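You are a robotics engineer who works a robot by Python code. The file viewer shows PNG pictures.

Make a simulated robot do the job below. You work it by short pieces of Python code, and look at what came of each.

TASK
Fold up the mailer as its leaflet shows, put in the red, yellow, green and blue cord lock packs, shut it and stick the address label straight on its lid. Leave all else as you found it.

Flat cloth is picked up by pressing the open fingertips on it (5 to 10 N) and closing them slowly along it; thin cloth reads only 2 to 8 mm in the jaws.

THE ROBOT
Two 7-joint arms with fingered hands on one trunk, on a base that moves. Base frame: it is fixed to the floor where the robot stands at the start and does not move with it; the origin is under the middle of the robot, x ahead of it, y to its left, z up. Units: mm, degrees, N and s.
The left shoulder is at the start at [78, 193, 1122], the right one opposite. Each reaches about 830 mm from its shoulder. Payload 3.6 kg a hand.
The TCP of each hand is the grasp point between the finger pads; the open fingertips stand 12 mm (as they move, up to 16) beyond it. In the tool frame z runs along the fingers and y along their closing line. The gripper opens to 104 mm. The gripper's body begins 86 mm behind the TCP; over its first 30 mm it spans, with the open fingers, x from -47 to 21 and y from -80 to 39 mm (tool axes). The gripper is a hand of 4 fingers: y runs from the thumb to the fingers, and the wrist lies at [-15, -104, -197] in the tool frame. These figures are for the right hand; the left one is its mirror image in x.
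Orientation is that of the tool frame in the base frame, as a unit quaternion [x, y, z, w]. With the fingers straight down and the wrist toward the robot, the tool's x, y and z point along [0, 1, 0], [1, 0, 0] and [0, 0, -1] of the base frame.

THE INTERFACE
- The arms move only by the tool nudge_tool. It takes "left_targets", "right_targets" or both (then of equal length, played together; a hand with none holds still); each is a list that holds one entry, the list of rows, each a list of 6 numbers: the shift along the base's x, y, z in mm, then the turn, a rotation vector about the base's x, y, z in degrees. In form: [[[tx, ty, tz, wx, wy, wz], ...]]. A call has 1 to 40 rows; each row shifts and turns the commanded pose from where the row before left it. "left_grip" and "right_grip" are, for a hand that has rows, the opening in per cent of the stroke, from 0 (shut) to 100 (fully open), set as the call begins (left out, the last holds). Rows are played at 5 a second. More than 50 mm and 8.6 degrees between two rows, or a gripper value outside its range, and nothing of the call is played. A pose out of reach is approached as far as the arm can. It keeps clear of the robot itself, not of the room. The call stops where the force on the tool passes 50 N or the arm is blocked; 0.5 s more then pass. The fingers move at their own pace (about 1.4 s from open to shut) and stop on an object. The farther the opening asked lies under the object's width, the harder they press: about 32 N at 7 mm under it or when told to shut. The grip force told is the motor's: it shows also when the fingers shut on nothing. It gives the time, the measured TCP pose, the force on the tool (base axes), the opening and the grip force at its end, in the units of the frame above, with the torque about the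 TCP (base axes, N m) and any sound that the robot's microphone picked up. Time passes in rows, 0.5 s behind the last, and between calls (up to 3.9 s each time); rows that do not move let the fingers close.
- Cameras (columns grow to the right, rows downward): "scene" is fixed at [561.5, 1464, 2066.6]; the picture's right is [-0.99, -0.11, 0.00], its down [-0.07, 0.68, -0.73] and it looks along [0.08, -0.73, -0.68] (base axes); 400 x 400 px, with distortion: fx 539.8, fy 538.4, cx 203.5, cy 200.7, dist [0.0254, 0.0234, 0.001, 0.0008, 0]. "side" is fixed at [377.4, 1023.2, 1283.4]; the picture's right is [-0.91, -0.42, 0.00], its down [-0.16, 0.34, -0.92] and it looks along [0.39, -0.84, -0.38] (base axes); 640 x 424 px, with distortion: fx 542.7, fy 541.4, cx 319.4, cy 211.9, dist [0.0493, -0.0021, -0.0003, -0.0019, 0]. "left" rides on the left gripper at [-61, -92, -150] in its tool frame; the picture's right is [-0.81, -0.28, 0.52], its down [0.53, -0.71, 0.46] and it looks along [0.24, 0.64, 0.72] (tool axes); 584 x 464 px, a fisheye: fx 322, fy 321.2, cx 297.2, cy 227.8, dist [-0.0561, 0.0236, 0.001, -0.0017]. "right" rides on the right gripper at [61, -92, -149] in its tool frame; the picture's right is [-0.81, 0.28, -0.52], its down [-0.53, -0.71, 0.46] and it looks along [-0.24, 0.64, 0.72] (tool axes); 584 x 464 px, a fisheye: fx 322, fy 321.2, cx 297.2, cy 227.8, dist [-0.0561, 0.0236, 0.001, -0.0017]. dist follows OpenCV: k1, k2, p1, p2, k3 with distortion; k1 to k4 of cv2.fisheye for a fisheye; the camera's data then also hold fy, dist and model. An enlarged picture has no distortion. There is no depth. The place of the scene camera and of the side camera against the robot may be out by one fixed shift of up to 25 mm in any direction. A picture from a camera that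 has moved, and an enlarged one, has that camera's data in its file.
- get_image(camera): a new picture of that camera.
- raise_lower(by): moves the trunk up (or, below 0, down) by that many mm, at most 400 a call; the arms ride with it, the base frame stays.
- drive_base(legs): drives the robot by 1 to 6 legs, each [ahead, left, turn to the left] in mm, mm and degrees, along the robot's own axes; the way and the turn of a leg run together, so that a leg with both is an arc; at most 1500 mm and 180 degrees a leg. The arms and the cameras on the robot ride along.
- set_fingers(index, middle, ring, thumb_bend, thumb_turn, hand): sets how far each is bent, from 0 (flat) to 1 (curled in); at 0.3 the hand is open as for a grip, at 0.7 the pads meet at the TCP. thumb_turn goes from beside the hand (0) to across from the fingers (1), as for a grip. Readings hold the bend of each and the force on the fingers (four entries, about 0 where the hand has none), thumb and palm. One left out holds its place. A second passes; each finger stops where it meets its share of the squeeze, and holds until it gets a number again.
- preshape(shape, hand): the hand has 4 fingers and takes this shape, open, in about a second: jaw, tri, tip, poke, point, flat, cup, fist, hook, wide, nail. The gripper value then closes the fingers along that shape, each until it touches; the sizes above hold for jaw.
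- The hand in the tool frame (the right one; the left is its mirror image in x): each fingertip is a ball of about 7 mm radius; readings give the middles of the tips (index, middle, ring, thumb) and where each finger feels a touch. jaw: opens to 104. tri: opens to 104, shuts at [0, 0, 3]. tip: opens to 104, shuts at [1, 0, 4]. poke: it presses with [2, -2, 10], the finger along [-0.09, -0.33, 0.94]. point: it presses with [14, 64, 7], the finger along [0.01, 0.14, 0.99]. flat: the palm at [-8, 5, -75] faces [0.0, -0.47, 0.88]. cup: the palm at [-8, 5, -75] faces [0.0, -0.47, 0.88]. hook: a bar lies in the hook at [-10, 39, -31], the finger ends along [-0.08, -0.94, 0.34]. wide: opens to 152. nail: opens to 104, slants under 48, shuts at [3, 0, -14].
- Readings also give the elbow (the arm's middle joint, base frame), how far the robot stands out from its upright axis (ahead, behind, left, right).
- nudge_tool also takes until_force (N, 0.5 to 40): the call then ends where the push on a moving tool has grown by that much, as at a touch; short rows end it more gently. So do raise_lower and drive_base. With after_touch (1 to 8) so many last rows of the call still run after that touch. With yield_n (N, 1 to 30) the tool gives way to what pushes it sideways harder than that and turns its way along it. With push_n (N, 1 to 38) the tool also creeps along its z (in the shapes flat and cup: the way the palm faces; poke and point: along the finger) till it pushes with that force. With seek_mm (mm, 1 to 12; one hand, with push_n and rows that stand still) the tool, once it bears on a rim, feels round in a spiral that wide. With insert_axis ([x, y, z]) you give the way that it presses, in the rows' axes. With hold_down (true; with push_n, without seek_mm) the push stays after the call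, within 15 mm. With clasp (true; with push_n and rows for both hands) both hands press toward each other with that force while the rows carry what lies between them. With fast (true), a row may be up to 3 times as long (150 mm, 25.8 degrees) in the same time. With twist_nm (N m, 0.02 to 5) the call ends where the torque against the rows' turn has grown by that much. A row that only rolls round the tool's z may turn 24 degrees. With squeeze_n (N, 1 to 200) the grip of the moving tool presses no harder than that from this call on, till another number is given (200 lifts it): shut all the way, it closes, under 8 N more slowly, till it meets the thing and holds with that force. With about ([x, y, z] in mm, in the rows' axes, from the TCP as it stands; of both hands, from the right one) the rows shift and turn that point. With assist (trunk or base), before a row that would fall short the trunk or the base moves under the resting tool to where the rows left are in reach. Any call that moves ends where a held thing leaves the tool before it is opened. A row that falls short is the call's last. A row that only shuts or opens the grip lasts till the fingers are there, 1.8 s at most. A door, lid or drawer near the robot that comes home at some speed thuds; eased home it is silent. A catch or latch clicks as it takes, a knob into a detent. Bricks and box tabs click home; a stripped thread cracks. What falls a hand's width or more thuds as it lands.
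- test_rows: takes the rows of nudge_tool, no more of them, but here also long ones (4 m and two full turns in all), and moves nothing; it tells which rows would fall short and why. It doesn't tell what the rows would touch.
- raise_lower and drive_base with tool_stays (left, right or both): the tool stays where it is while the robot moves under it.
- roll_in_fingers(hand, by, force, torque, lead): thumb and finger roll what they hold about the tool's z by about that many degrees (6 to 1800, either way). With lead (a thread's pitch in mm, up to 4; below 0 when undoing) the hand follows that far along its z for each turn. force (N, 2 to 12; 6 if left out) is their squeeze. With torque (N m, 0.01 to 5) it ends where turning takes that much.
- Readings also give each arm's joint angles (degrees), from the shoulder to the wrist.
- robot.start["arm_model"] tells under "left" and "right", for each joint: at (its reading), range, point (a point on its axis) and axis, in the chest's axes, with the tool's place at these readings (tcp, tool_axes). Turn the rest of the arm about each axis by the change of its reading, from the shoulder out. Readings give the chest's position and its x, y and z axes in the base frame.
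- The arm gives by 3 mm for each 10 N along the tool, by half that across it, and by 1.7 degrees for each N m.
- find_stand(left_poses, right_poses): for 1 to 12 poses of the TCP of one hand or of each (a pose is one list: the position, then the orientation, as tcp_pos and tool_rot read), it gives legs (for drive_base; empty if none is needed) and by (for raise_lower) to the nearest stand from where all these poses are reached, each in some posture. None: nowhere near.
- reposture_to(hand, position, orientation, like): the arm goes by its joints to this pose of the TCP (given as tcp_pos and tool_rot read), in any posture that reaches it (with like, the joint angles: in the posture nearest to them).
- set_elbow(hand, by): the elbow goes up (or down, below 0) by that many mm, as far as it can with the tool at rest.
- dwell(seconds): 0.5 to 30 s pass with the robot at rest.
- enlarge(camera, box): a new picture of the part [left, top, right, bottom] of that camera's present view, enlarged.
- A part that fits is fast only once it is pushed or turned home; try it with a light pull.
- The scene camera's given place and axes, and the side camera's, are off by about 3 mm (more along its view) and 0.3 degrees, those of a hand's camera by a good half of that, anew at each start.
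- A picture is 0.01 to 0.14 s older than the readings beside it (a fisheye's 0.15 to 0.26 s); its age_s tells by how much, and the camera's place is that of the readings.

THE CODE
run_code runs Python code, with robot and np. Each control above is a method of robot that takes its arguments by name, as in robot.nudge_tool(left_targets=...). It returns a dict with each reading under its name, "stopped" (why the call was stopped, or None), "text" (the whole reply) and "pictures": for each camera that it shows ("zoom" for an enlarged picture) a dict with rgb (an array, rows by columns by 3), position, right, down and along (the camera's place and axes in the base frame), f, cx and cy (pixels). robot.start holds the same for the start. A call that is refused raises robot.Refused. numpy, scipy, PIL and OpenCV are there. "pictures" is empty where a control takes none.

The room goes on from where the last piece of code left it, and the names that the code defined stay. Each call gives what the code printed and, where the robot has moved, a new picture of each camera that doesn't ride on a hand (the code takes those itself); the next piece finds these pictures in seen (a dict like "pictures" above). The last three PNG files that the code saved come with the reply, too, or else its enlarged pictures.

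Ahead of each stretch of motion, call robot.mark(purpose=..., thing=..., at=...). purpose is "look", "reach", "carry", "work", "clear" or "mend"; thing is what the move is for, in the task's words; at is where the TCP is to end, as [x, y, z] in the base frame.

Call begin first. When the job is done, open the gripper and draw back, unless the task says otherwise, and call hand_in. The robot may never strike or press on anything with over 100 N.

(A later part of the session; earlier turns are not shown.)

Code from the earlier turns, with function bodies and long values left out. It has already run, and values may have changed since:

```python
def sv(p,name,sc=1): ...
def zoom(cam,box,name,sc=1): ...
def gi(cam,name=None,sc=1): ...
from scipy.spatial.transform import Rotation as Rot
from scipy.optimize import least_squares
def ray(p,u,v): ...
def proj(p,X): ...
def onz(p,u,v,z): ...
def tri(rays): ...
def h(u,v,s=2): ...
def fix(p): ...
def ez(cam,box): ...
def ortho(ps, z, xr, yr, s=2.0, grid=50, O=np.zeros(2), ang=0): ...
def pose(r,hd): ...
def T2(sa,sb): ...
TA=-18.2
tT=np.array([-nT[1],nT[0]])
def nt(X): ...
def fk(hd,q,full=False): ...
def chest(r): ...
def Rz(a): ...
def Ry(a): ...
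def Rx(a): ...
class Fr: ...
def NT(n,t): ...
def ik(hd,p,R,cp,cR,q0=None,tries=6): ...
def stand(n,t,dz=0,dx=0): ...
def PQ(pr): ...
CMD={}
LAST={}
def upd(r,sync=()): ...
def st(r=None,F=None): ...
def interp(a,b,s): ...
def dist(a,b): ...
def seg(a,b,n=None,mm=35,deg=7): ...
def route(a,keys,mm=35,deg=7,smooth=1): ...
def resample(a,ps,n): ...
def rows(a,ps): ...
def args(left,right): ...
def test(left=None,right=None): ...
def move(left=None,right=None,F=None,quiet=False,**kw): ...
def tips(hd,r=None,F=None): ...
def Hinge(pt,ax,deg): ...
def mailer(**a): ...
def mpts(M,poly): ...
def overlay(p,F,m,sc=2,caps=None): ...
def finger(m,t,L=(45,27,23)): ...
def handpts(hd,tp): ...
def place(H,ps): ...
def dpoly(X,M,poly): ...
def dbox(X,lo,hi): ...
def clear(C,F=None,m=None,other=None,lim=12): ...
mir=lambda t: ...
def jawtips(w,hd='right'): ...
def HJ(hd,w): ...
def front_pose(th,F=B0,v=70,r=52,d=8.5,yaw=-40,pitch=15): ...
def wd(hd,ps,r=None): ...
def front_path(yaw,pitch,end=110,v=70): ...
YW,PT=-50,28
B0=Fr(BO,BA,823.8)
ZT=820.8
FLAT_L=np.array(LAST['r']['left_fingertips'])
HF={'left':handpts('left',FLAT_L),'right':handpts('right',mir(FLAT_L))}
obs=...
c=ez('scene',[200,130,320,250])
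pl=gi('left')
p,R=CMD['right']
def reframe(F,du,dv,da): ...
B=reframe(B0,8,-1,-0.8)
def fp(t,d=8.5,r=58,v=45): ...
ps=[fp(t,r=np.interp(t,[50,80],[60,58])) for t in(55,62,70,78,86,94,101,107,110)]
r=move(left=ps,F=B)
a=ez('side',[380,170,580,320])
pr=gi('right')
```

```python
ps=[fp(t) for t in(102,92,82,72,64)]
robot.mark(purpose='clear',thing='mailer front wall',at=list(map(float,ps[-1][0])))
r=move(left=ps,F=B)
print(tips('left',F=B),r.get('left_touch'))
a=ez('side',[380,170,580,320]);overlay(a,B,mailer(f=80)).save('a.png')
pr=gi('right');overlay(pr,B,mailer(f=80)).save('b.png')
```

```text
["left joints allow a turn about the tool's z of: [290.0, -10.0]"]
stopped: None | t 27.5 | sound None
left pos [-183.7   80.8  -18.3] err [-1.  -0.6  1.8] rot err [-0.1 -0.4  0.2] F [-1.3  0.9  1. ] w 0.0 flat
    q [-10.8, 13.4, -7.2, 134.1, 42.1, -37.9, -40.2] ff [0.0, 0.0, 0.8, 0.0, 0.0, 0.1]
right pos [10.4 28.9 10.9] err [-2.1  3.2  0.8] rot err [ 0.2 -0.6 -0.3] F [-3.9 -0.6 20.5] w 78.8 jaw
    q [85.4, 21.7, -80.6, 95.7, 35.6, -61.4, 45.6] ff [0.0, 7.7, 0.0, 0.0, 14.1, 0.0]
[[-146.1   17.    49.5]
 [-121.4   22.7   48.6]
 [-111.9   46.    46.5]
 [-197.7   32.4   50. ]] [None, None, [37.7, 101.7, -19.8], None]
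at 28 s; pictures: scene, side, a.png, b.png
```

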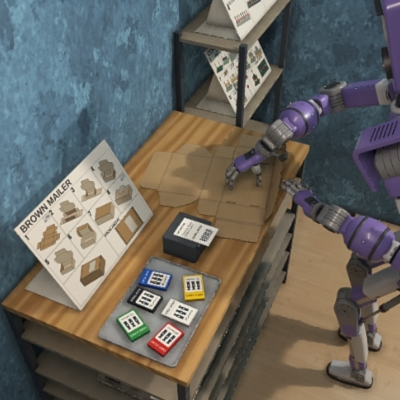

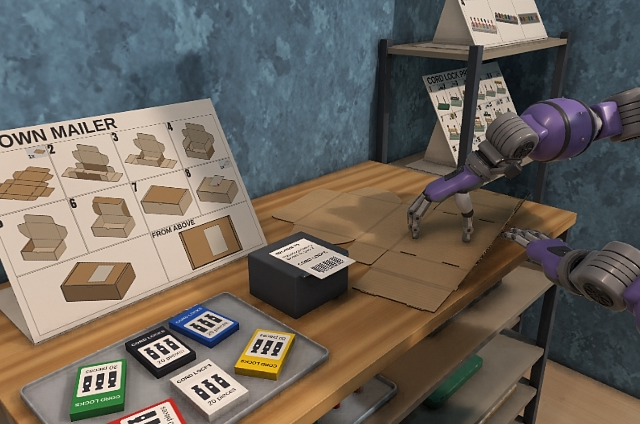

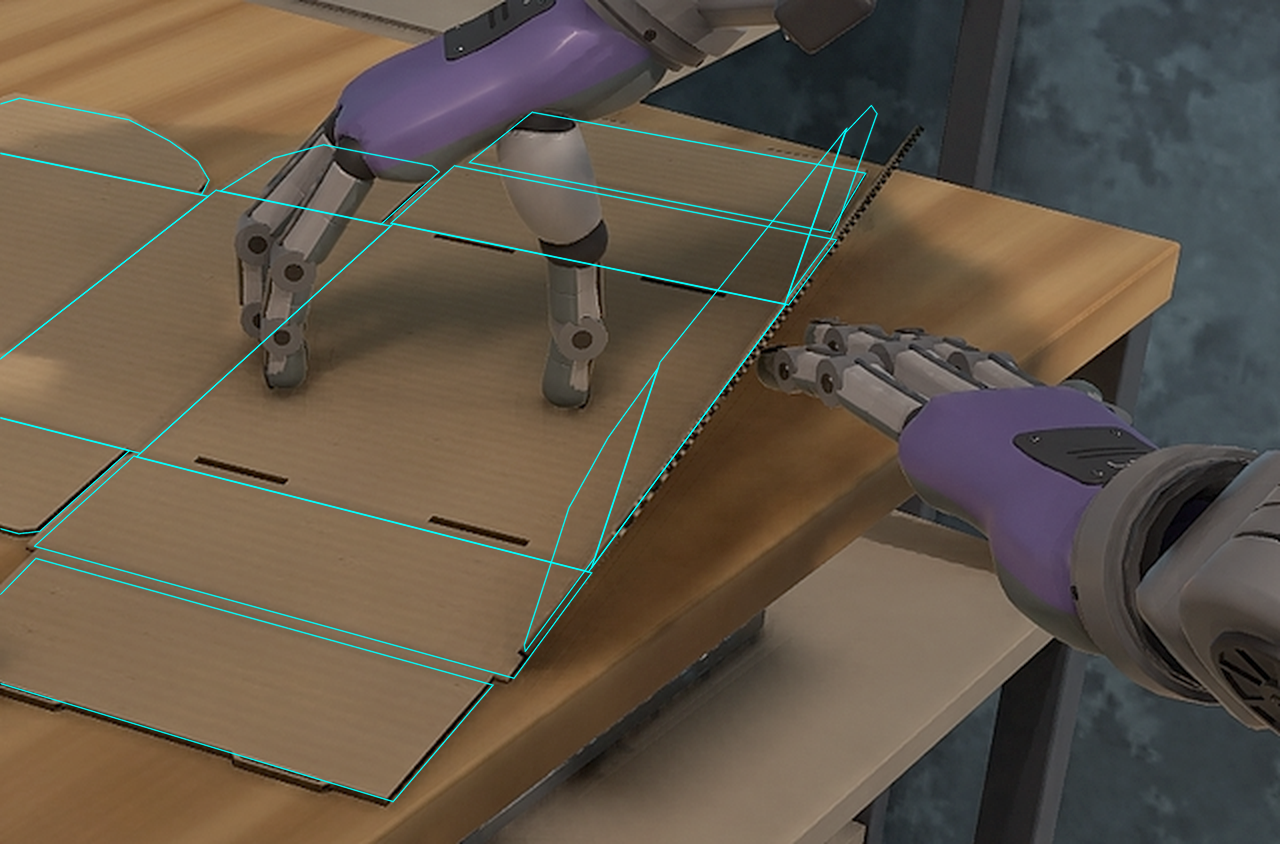

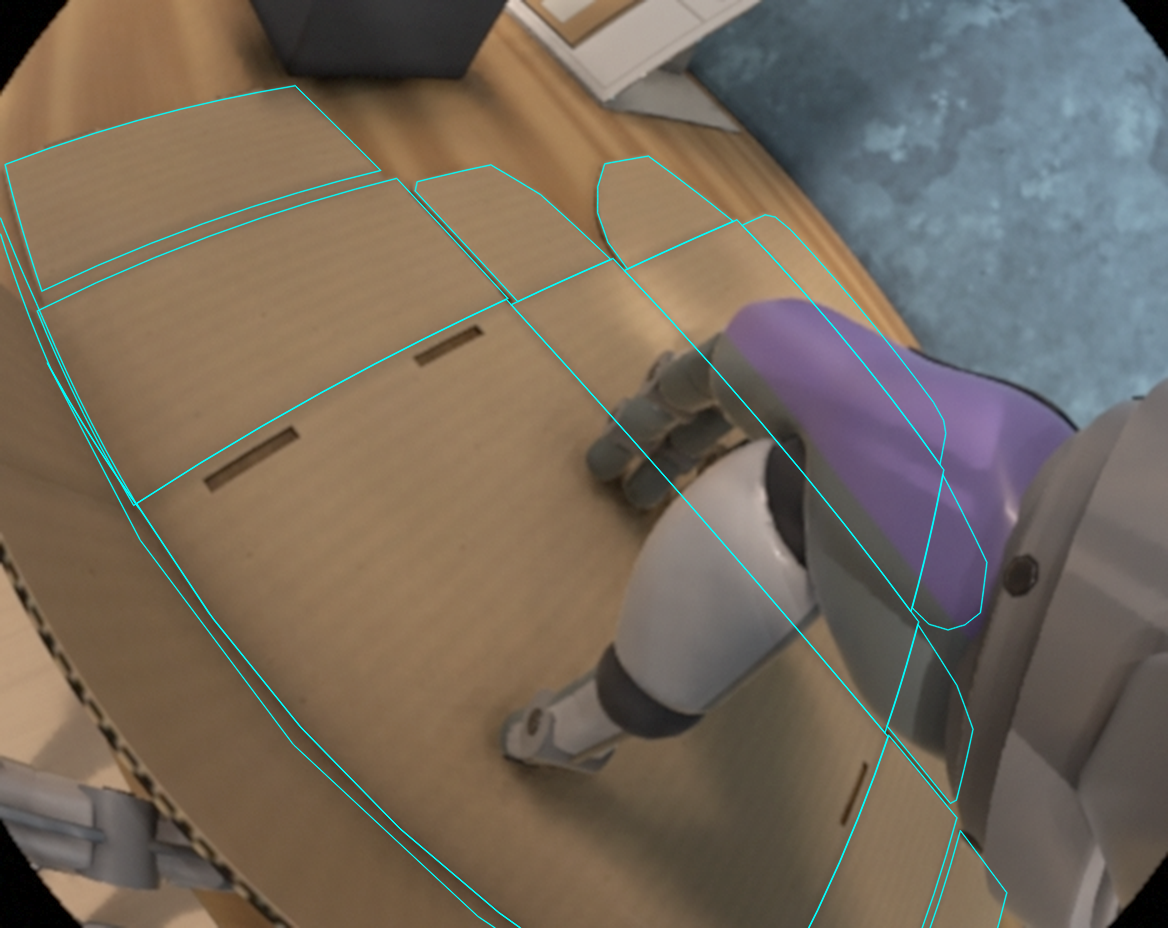

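```python
B1=Fr(NT(415,148),TA,823.8)
print(B.a,nt(B.o))
def tipat(ps,t,F): return F.inv(ps[0]+ps[1].apply(np.array(t,float)))
k0=B.pose((-150,70,52),YW,PT,tip=FLAT_L[2]);k1=B.pose((-135,120,105),-60,24,tip=FLAT_L[2])
wait=B1.pose((125,225,75),-80,0,tip=FLAT_L[1])
k2=B1.pose((40,215,120),-68,10,tip=FLAT_L[1])
pa=route(CMD['left'],[(k0[0],k0[1],20),(k1[0],k1[1],28),k2,wait],mm=38)
print(wd('left',pa))
for p in pa:print(tipat(p,FLAT_L[2],B),clear(place(HF['left'],p),B,mailer(f=50),place(HJ('right',104),B.pose((-5,0,20)))))
g0=B.pose((-5,0,11))
rp=route(CMD['right'],[(CMD['right'][0]+[0,0,12],CMD['right'][1],6),(B.P(-5,0,20),g0[1],5)],deg=3,smooth=1)
print(len(pa),len(rp))
test(left=pa)
g1=B1.pose((-5,0,11))
def tilted(F,ps,deg,piv=-32):
    c=F.P(piv,0,-3);Rr=Rot.from_rotvec(F.R.apply([0,-1,0])*np.radians(deg));return c+Rr.apply(ps[0]-c),Rr*ps[1]
test(right=rp+seg(rp[-1],g1)+[tilted(B1,g1,d) for d in(5,10,15,18)])
```

```text
-6.45 [517.  192.3 823.8]
[282, 275, 268, 257, 248, 243, 245, 261, 289, 322, 358, 395, 433, 471, 509]
[-123.4   53.3   48.6] ['front:ringD -6']
[-136.7   61.7   50.3] ['front:ringD 4']
[-145.6   71.    54.9] ['front:ringD 12']
[-146.    82.4   65.3] []
[-142.1   94.8   78.6] []
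[-138.5  107.4   91.8] []
[-129.1  120.2  102.8] []
[-108.2  133.7  109.2] []
[-81.9 147.8 113.2] []
[-56.1 162.4 116.9] []
[-30.8 177.4 120.4] []
[ -4.7 187.7 119.4] []
[ 23.5 188.  109.5] []
[ 52.7 183.7  95. ] []
[ 81.5 180.2  80.3] []
15 10
every row is in reach
left fingertips at the last pose, as now bent (base frame): [[609.0, 198.0, 905.0], [631.0, 185.0, 899.0], [653.0, 193.0, 902.0], [586.0, 242.0, 927.0]]
every row is in reach
right fingertips at the last pose, as now bent (base frame): [[471.0, 7.0, 842.0], [465.0, -9.0, 842.0], [460.0, -24.0, 846.0], [384.0, 29.0, 813.0]]
at 28 s; pictures: scene, side
```

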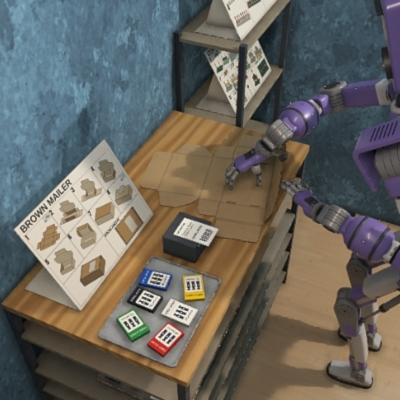

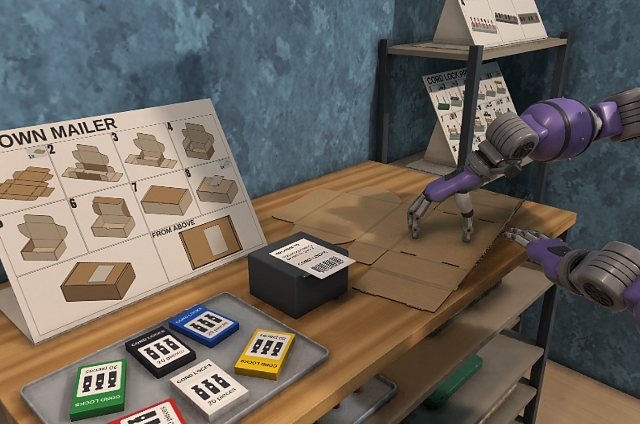

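```python
k1=B.pose((-128,135,98),-66,27,tip=FLAT_L[2])
pa=route(CMD['left'],[(k0[0],k0[1],20),(k1[0],k1[1],28),k2,wait],mm=38)
print(wd('left',pa))
c=CMD['right'];up=(c[0]+[0,0,16],c[1]);hv=(B.P(-5,0,24),g0[1])
rp=[c,c]+route(c,[(up[0],up[1],6),(hv[0],hv[1],4)],deg=3)
robot.mark(purpose='reach',thing='mailer back wall',at=list(map(float,wait[0])))
r=move(left=pa,right=rp,right_grip=100,F=B)
print(r['right_fingertips'],tips('right',F=B))
a=ez('side',[380,170,580,320]);overlay(a,B,mailer(f=50)).save('a.png')
pr=gi('right');overlay(pr,B,mailer(f=50)).save('b.png')
```

```text
[282, 275, 269, 265, 267, 272, 282, 296, 316, 339, 366, 397, 433, 471, 509]
["left joints allow a turn about the tool's z of: [110.0, -220.0]", "right joints allow a turn about the tool's z of: [140.0, -150.0]"]
stopped: None | t 31.9 | sound None
left pos [ 53.1 275.9  54.5] err [ 0.6 -2.8 -1.7] rot err [-0.  -0.1 -0.1] F [ 0.2 -0.5 -0.2] w 0.0 flat
    q [66.8, 50.3, -29.8, 76.1, 92.1, -86.6, -71.0] ff [0.1, 0.0, 0.0, 0.0, 0.0, 0.0]
right pos [-10.1   0.7  13.9] err [ -5.    1.2 -10.1] rot err [ 0.1 -0.8 -0.4] F [-0.1 -0.4  1.2] w 103.4 jaw
    q [80.8, 22.6, -77.4, 103.4, 23.8, -78.4, 66.3] ff [0.0, 0.0, 0.0, 0.0, 0.0, 0.0]
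[[5.2, 58.4, 3.0], [-10.8, 58.8, 4.3], [-27.7, 60.5, 0.0], [0.3, -60.3, 1.8]] [[ 48.4   5.5  11.7]
 [ 48.7 -10.5  10.4]
 [ 50.2 -27.4  14.6]
 [-70.4   1.3  11.3]]
at 32 s; pictures: scene, side, a.png, b.png
```

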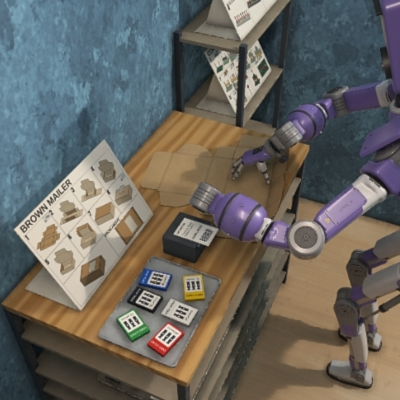

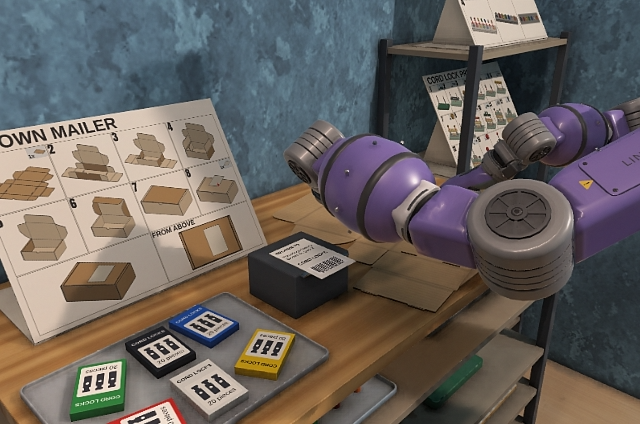

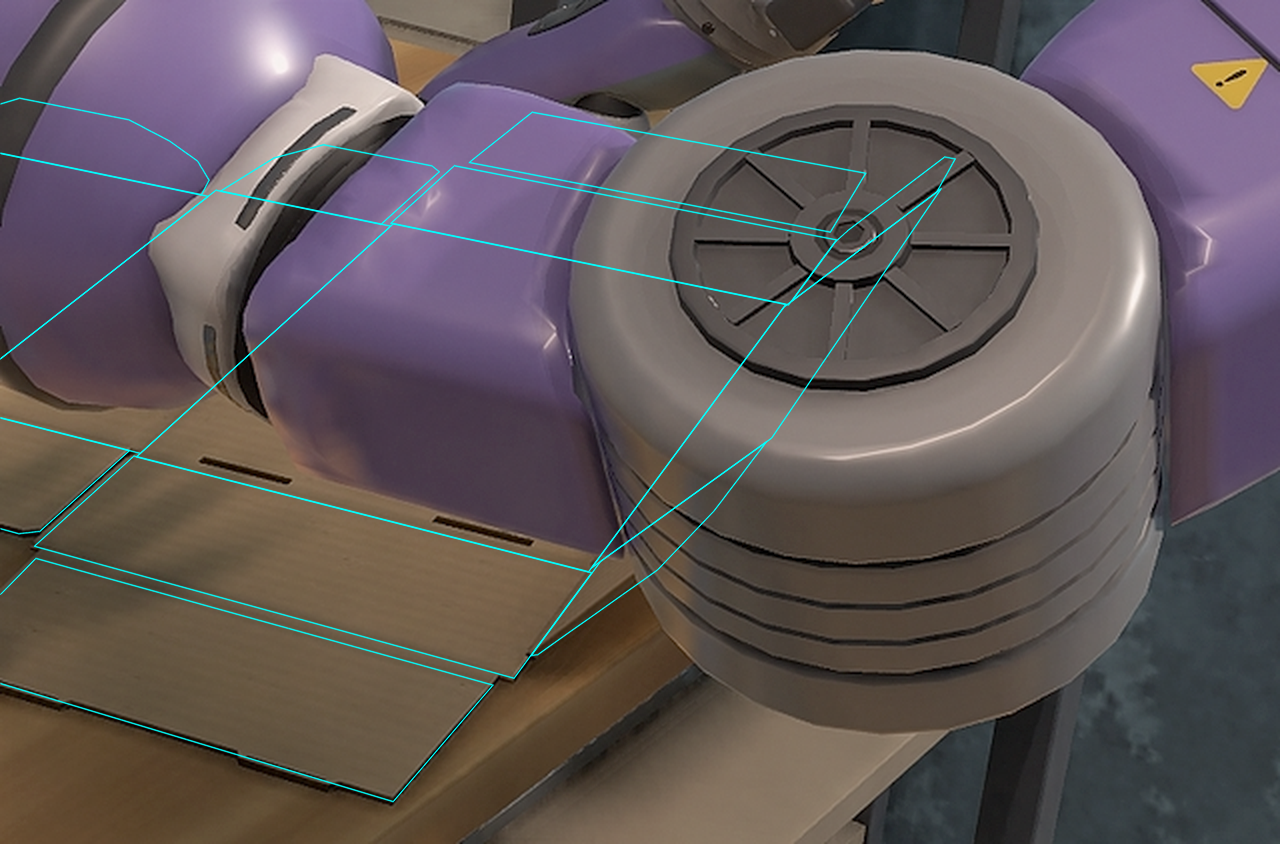

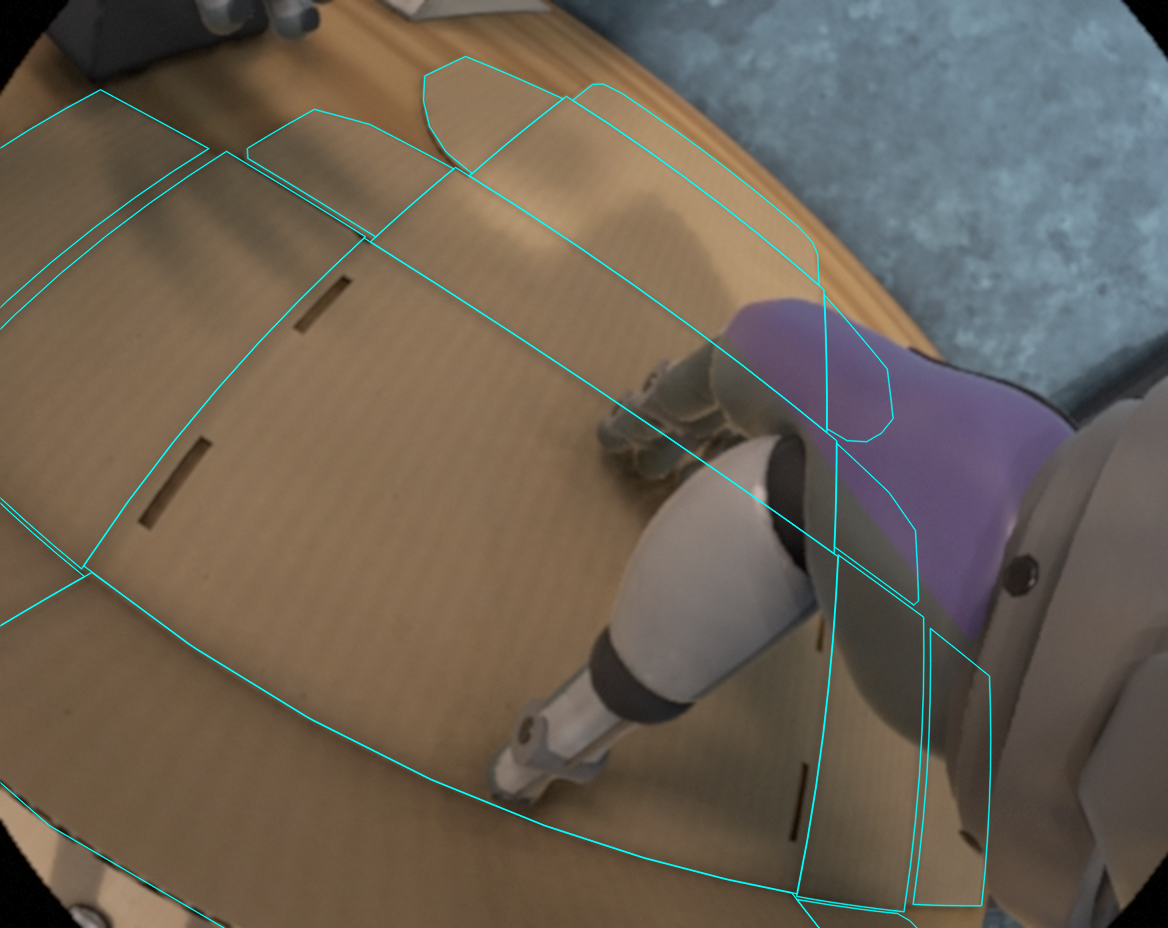

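```python
CMD['right']=pose(LAST['r'],'right');print(LAST['r']['left_elbow'],nt(LAST['r']['left_elbow']))
g0=B.pose((-5,0,11),0,0.6);g1=B1.pose((-5,0,11),0,0.6)
robot.mark(purpose='work',thing='mailer',at=list(map(float,g1[0])))
r=move(right=seg(CMD['right'],g0,2)+[g0]*3,push_n=10,F=B)
print(tips('right',F=B))
c=CMD['right'];g1=(g1[0]+[0,0,c[0][2]-g0[0][2]],g1[1])
ss=np.linspace(0,1,13)[1:];ss=ss*ss*(3-2*ss)
r=move(right=[interp(c,g1,s) for s in ss],push_n=10,F=B1)
print(tips('right',F=B1))
pr=gi('right');overlay(pr,B1,mailer(f=50)).save('a.png')
pl=gi('left');overlay(pl,B1,mailer(f=50)).save('b.png')
c=ez('scene',[180,120,340,280]);overlay(c,B1,mailer(f=50),2.5).save('c.png')
```

```text
[396.6, 493.5, 1049.0] [ 222.6  592.7 1049. ]
["right joints allow a turn about the tool's z of: [130.0, -140.0]"]
stopped: None | t 33.4 | sound None
left pos [ 52.4 276.4  56.3] err [-0.  -2.2  0.1] rot err [-0.  -0.2 -0.1] F [-0.4 -0.2  0.1] w 0.0 flat
    q [66.7, 50.3, -29.7, 76.2, 92.2, -86.6, -70.9] ff [0.0, 0.0, 0.0, 0.0, 0.0, 0.1]
right pos [-3.8  0.6  9.3] err [0. 0. 0.] rot err [0. 0. 0.] F [-4.3 -0.1  9.3] w 104.0 jaw
    q [80.6, 22.0, -77.8, 101.9, 22.5, -77.2, 65.7] ff [0.0, 9.8, 0.0, 0.1, 0.8, 0.0]
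[[ 54.6   5.9   7.9]
 [ 55.2  -9.9   6.2]
 [ 56.7 -27.   11.2]
 [-64.1   0.7   5.8]]
["right joints allow a turn about the tool's z of: [80.0, -250.0]"]
stopped: None | t 36.3 | sound None
left pos [ 97.5 324.   56. ] err [-0.  -3.9 -0.2] rot err [-0.  -0.2 -0.1] F [-0.7 -0.1  0.3] w 0.0 flat
    q [66.8, 50.3, -29.7, 76.2, 92.2, -86.6, -70.9] ff [0.0, 0.0, 0.1, 0.1, 0.1, 0.1]
right pos [-2.2  0.6 11.1] err [0. 0. 0.] rot err [0. 0. 0.] F [ 1.8  1.4 11.2] w 98.4 jaw
    q [71.1, 28.9, -77.6, 124.2, 14.1, -97.0, 80.3] ff [0.1, 4.6, 0.0, 0.1, 6.0, 0.0]
[[ 56.2   5.9   7.9]
 [ 58.  -10.2   7.3]
 [ 58.4 -27.   10.9]
 [-63.3   0.5  10.5]]
at 37 s; pictures: scene, side, a.png, b.png, c.png
```

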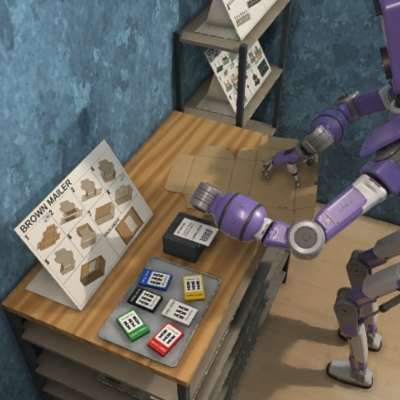

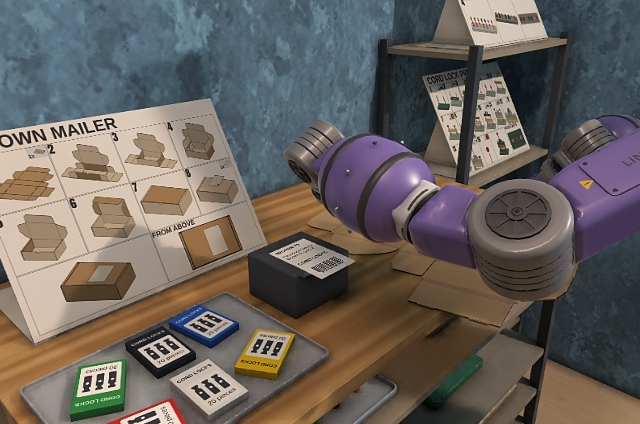

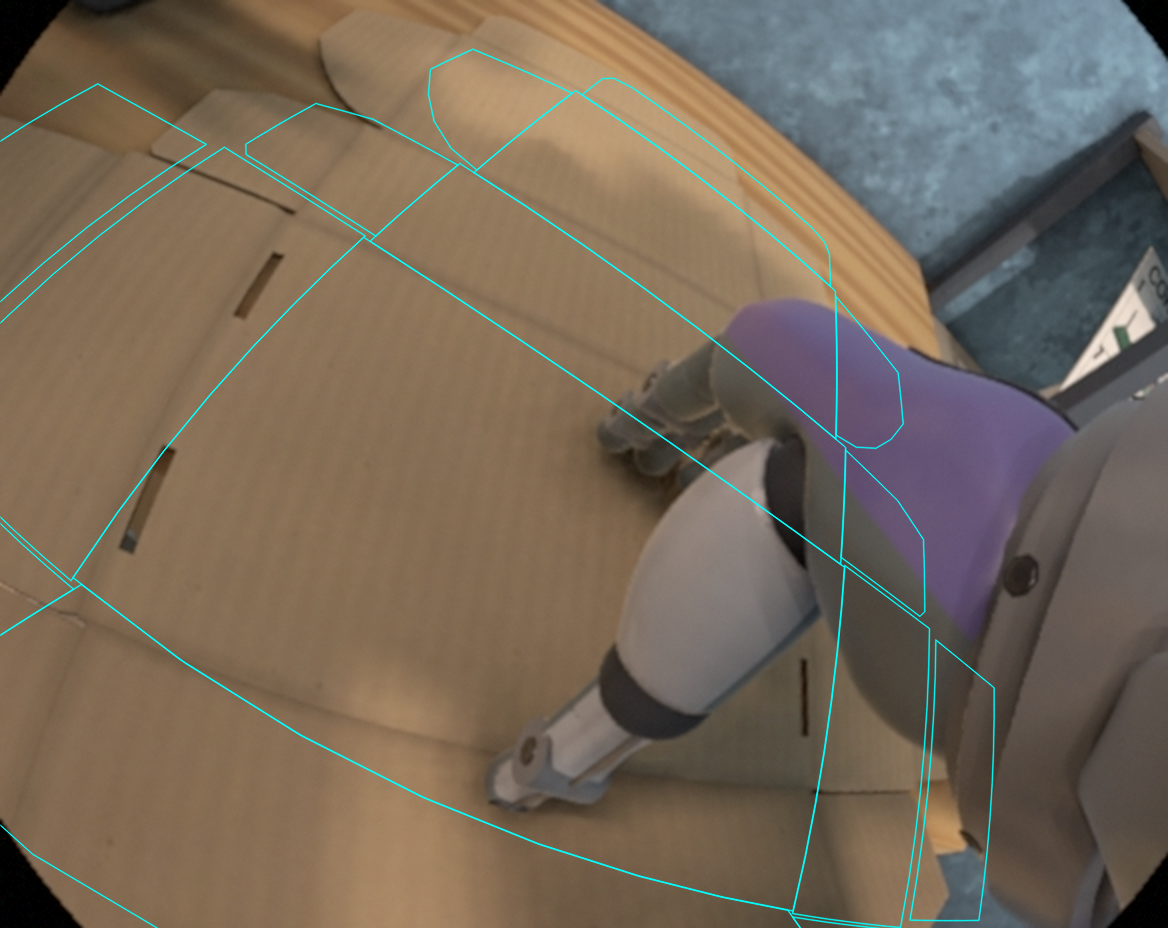

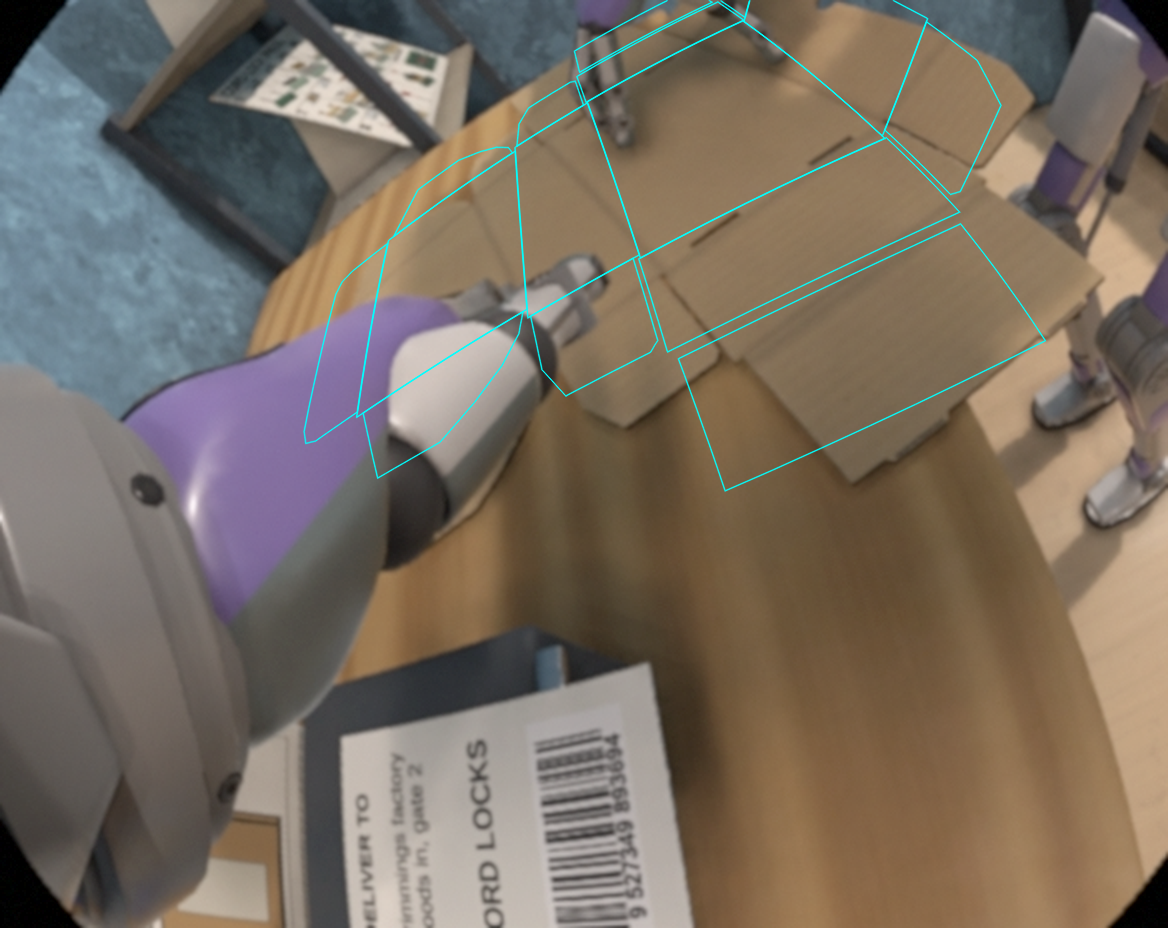

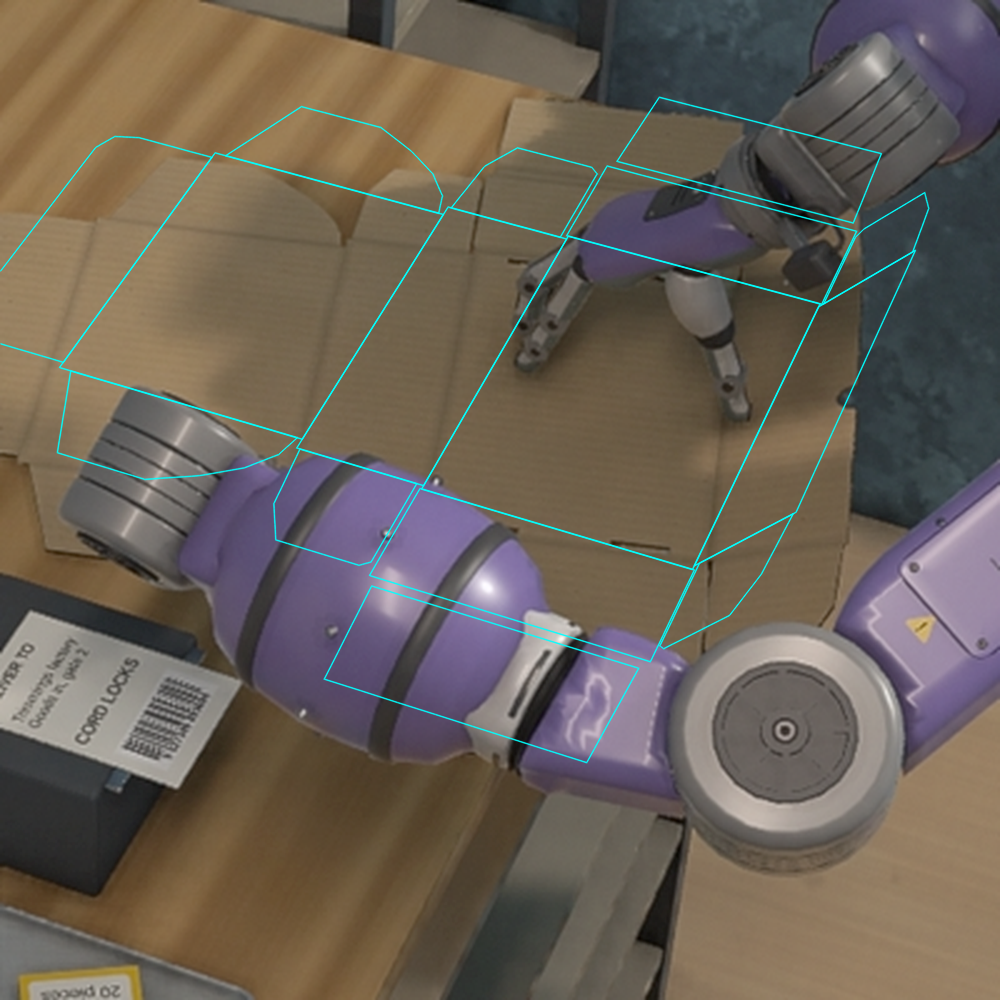

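```python
def fitF(obs,F0,m=None,show=True):
    # obs: list of (picture, u, v, scale, (bu,bv,bw))
    def f(x):
        F=Fr(x[:2],x[2],F0.o[2]);out=[]
        for p,u,v,s,X in obs:
            o,d=ray(p,*h(u,v,s));W=F.P(X)-o;out+=list(W-d*(W@d))
        return out
    r=least_squares(f,np.r_[F0.o[:2],F0.a]);F=Fr(r.x[:2],r.x[2],F0.o[2])
    if show:print('frame n,t',nt(F.o)[:2],'angle to table',round(F.a-TA,1),'res',np.linalg.norm(r.fun.reshape(-1,3),axis=1))
    return F
sL1,sL2,sR1,sR2=(40.5,115,0),(-40.5,115,0),(40.5,-115,0),(-40.5,-115,0)
B=fitF([(pr,259,286,2,sL1),(pr,148,499,2,sL2),(pr,804,697,2,sR2),(c,640,545,2.5,sL2),(pl,715,229,2,sL1),(pl,830,151,2,sL2)],B1)
print(tips('right',F=B),LAST['r']['right_touch'],LAST['r']['right_fingertips'])
overlay(pr,B,mailer(f=15)).save('a.png');overlay(c,B,mailer(f=15),2.5).save('b.png')
```

```text
frame n,t [434.2 162. ] angle to table 13.3 res [1.5 0.9 2.1 0.6 1.6 1.7]
[[ 34.1 -16.4   7.9]
 [ 32.1 -32.5   7.3]
 [ 28.7 -49.   10.9]
 [-83.4   5.9  10.5]] [None, [-9.6, 64.6, 12.0], None, [-5.5, -67.8, 6.0]] [[5.2, 58.4, 3.0], [-10.9, 60.1, 3.6], [-27.7, 60.5, 0.0], [0.1, -61.1, 0.8]]
at 37 s; pictures: a.png, b.png
```

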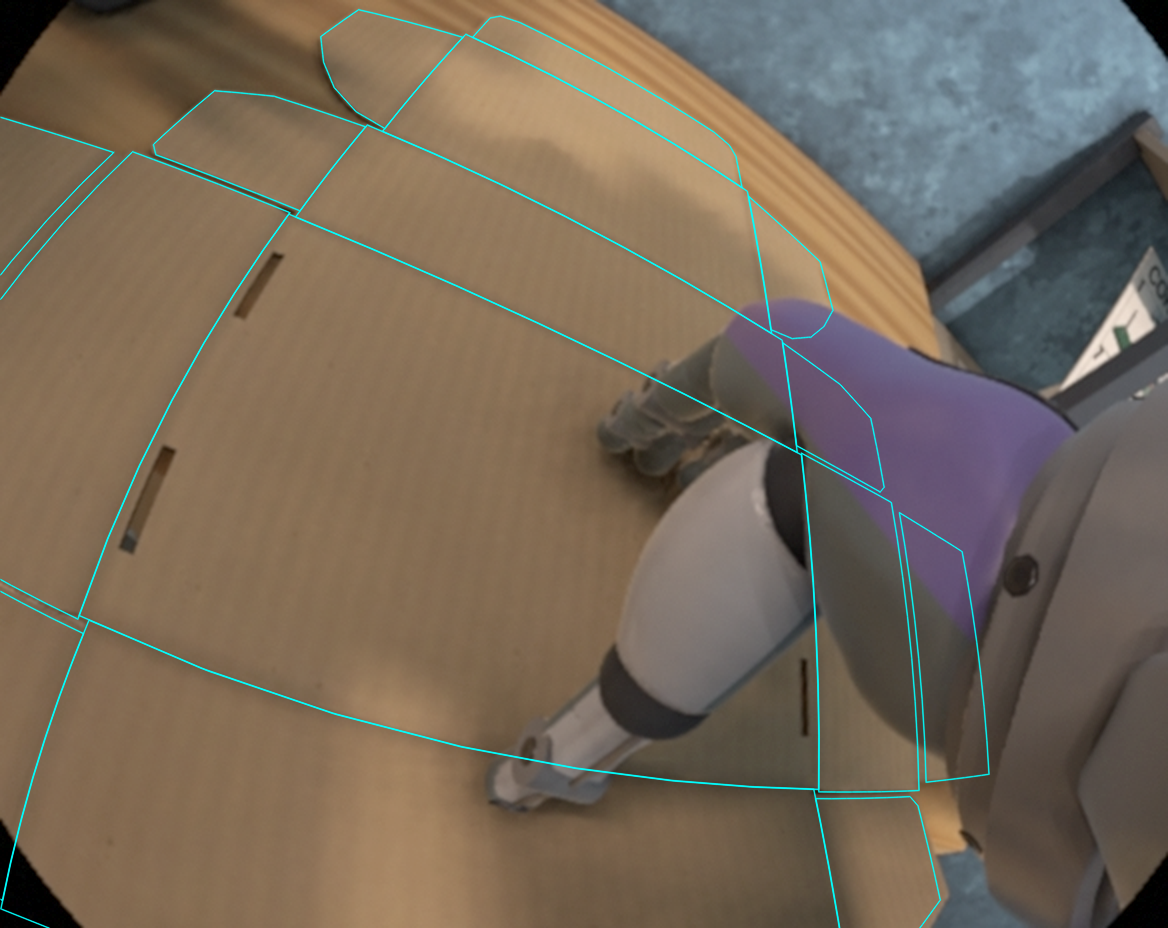

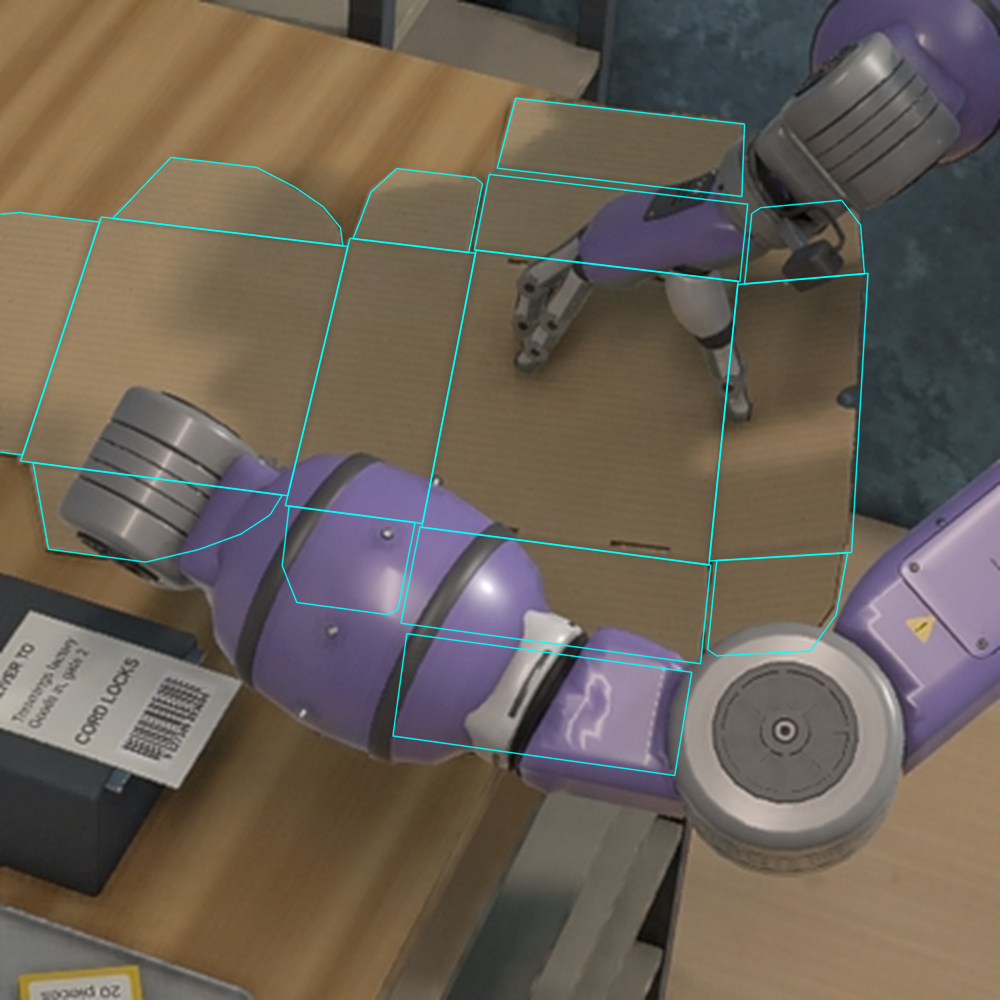

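```python
robot.mark(purpose='reach',thing='mailer back wall',at=list(map(float,CMD['left'][0])))
r=robot.set_fingers(hand='left',thumb_bend=0.85,thumb_turn=0.85);upd(r);st(r,B)
print(r['left_fingertips'],r['left_bend'])
pl=gi('left','a.png',2)
c=ez('scene',[180,150,280,250]);sv(c,'b.png',2.5)
```

```text
stopped: None | t 38.1 | sound None
left pos [147.5 283.5  56. ] err [-0.1 -3.9 -0.2] rot err [-0.  -0.2 -0.1] F [0.3 0.3 0. ] w 71.4 fingers
    q [66.8, 50.3, -29.7, 76.2, 92.2, -86.6, -70.9] ff [0.0, 0.0, 0.1, 0.0, 0.0, 0.0]
right pos [-24.8  -9.6  10.5] err [-1.  -1.4 -0.6] rot err [ 0.2 -0.  -0.1] F [ 2.   0.4 10.1] w 101.9 jaw
    q [71.1, 29.0, -77.6, 124.3, 14.1, -97.1, 80.4] ff [0.0, 5.2, 0.0, 0.0, 4.2, 0.0]
[[-12.2, 96.4, -25.2], [10.4, 106.1, -18.8], [33.0, 97.8, -23.5], [-59.2, 24.1, -33.6]] [0.0, 0.0, 0.0, 0.84, 0.27]
at 38 s; pictures: scene, side, a.png, b.png
```

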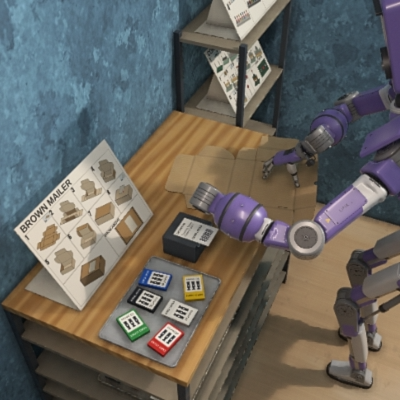

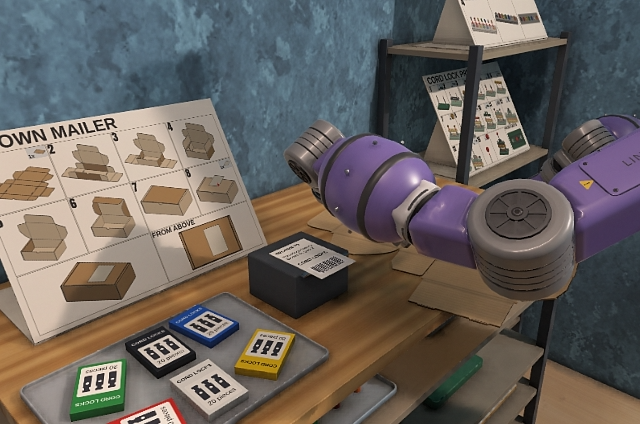

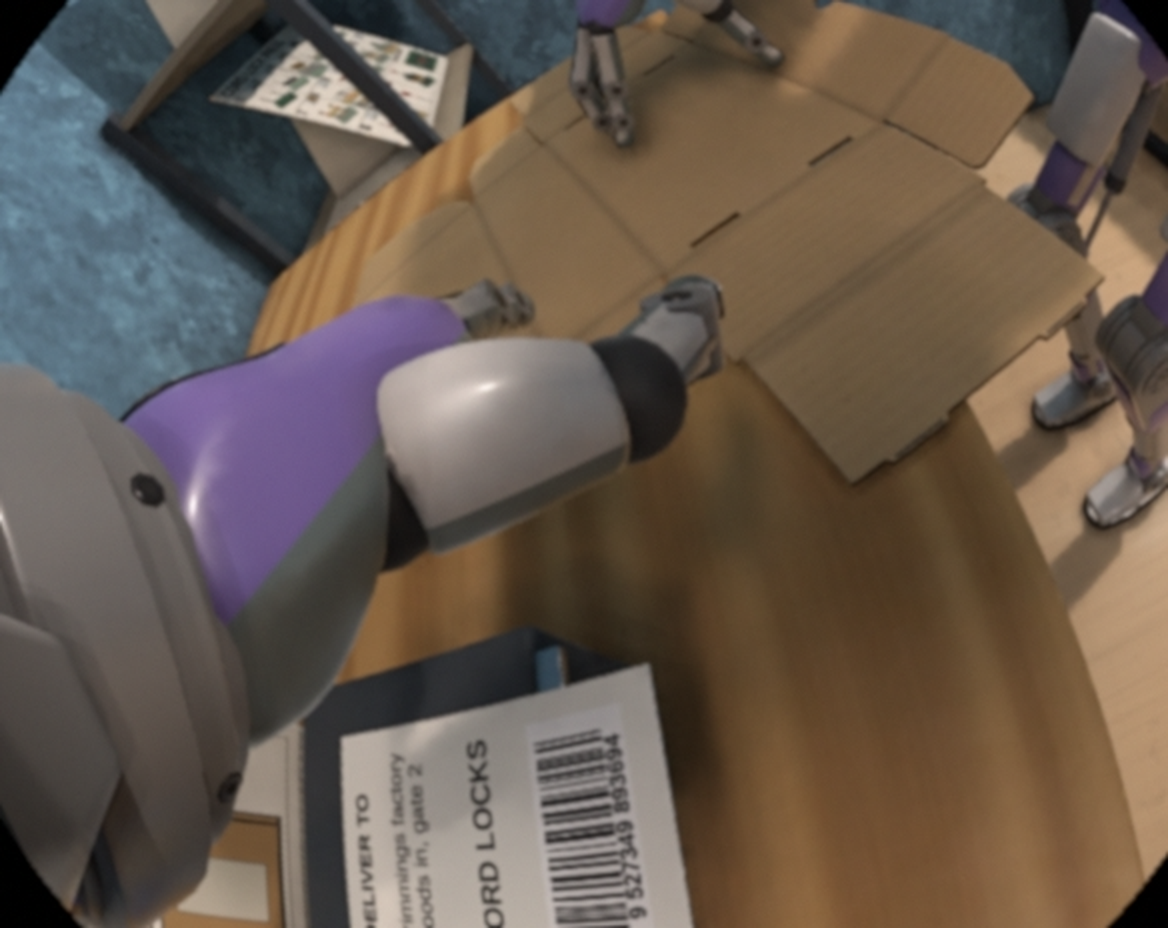

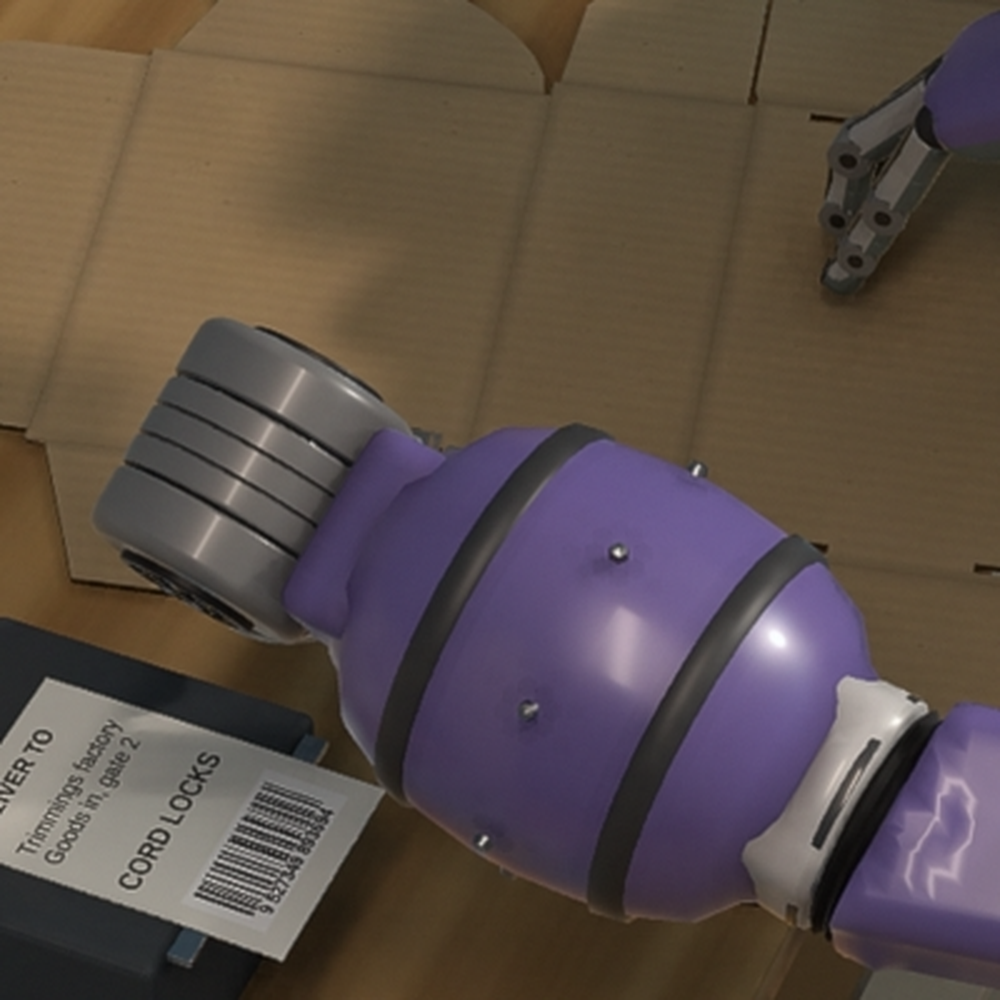

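```python
def tiltT(ps,deg,n=384.5):
    c=np.r_[NT(n,0),ZT];Rr=Rot.from_rotvec(np.r_[-tT,0]*np.radians(deg));return c+Rr.apply(ps[0]-c),Rr*ps[1]
c0=pose(LAST['r'],'right');CMD['right']=c0
ps=[tiltT(c0,d) for d in(1.5,4,7,10,13,15.5,17)]
robot.mark(purpose='work',thing='mailer',at=list(map(float,ps[-1][0])))
r=move(right=ps,F=B)
print(r['left_fingertips'],r['left_bend'],r['right_touch'])
class FrT(Fr):
    def __init__(s,F,deg):
        s.o,s.R=tiltT((F.o,F.R),deg);s.a=F.a
Bt=FrT(B,17)
pl=gi('left');overlay(pl,Bt,mailer(f=15,b=-10)).save('a.png')
pr=gi('right');overlay(pr,Bt,mailer(f=15,b=-10)).save('b.png')
a=ez('side',[280,170,560,355]);overlay(a,Bt,mailer(f=15,b=-10)).save('c.png')
```

```text
["right joints allow a turn about the tool's z of: [70.0, -100.0]"]
stopped: None | t 40.0 | sound None
left pos [147.2 283.4  56.2] err [-0.4 -4.   0. ] rot err [-0.  -0.2 -0.1] F [-0.4  0.6 -0.7] w 69.7 fingers
    q [66.8, 50.3, -29.7, 76.2, 92.2, -86.6, -70.9] ff [0.1, 0.0, 0.1, 0.1, 0.1, 0.0]
right pos [-32.7  -6.2  16.3] err [-2.7  2.5 -1.7] rot err [ 0.4  0.6 -0. ] F [-2.9 -0.2  7.7] w 94.8 jaw
    q [67.0, 29.9, -86.6, 129.5, -10.4, -98.5, 85.3] ff [0.0, 1.8, 0.0, 0.0, 7.1, 0.0]
[[-12.2, 96.4, -25.2], [10.4, 106.1, -18.8], [33.0, 97.8, -23.5], [-52.8, 23.0, -27.2]] [0.0, 0.0, 0.0, 0.84, 0.28] [None, [-10.0, 62.9, 11.1], None, [-0.7, -62.4, 8.1]]
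at 43 s; pictures: scene, side, a.png, b.png, c.png
```

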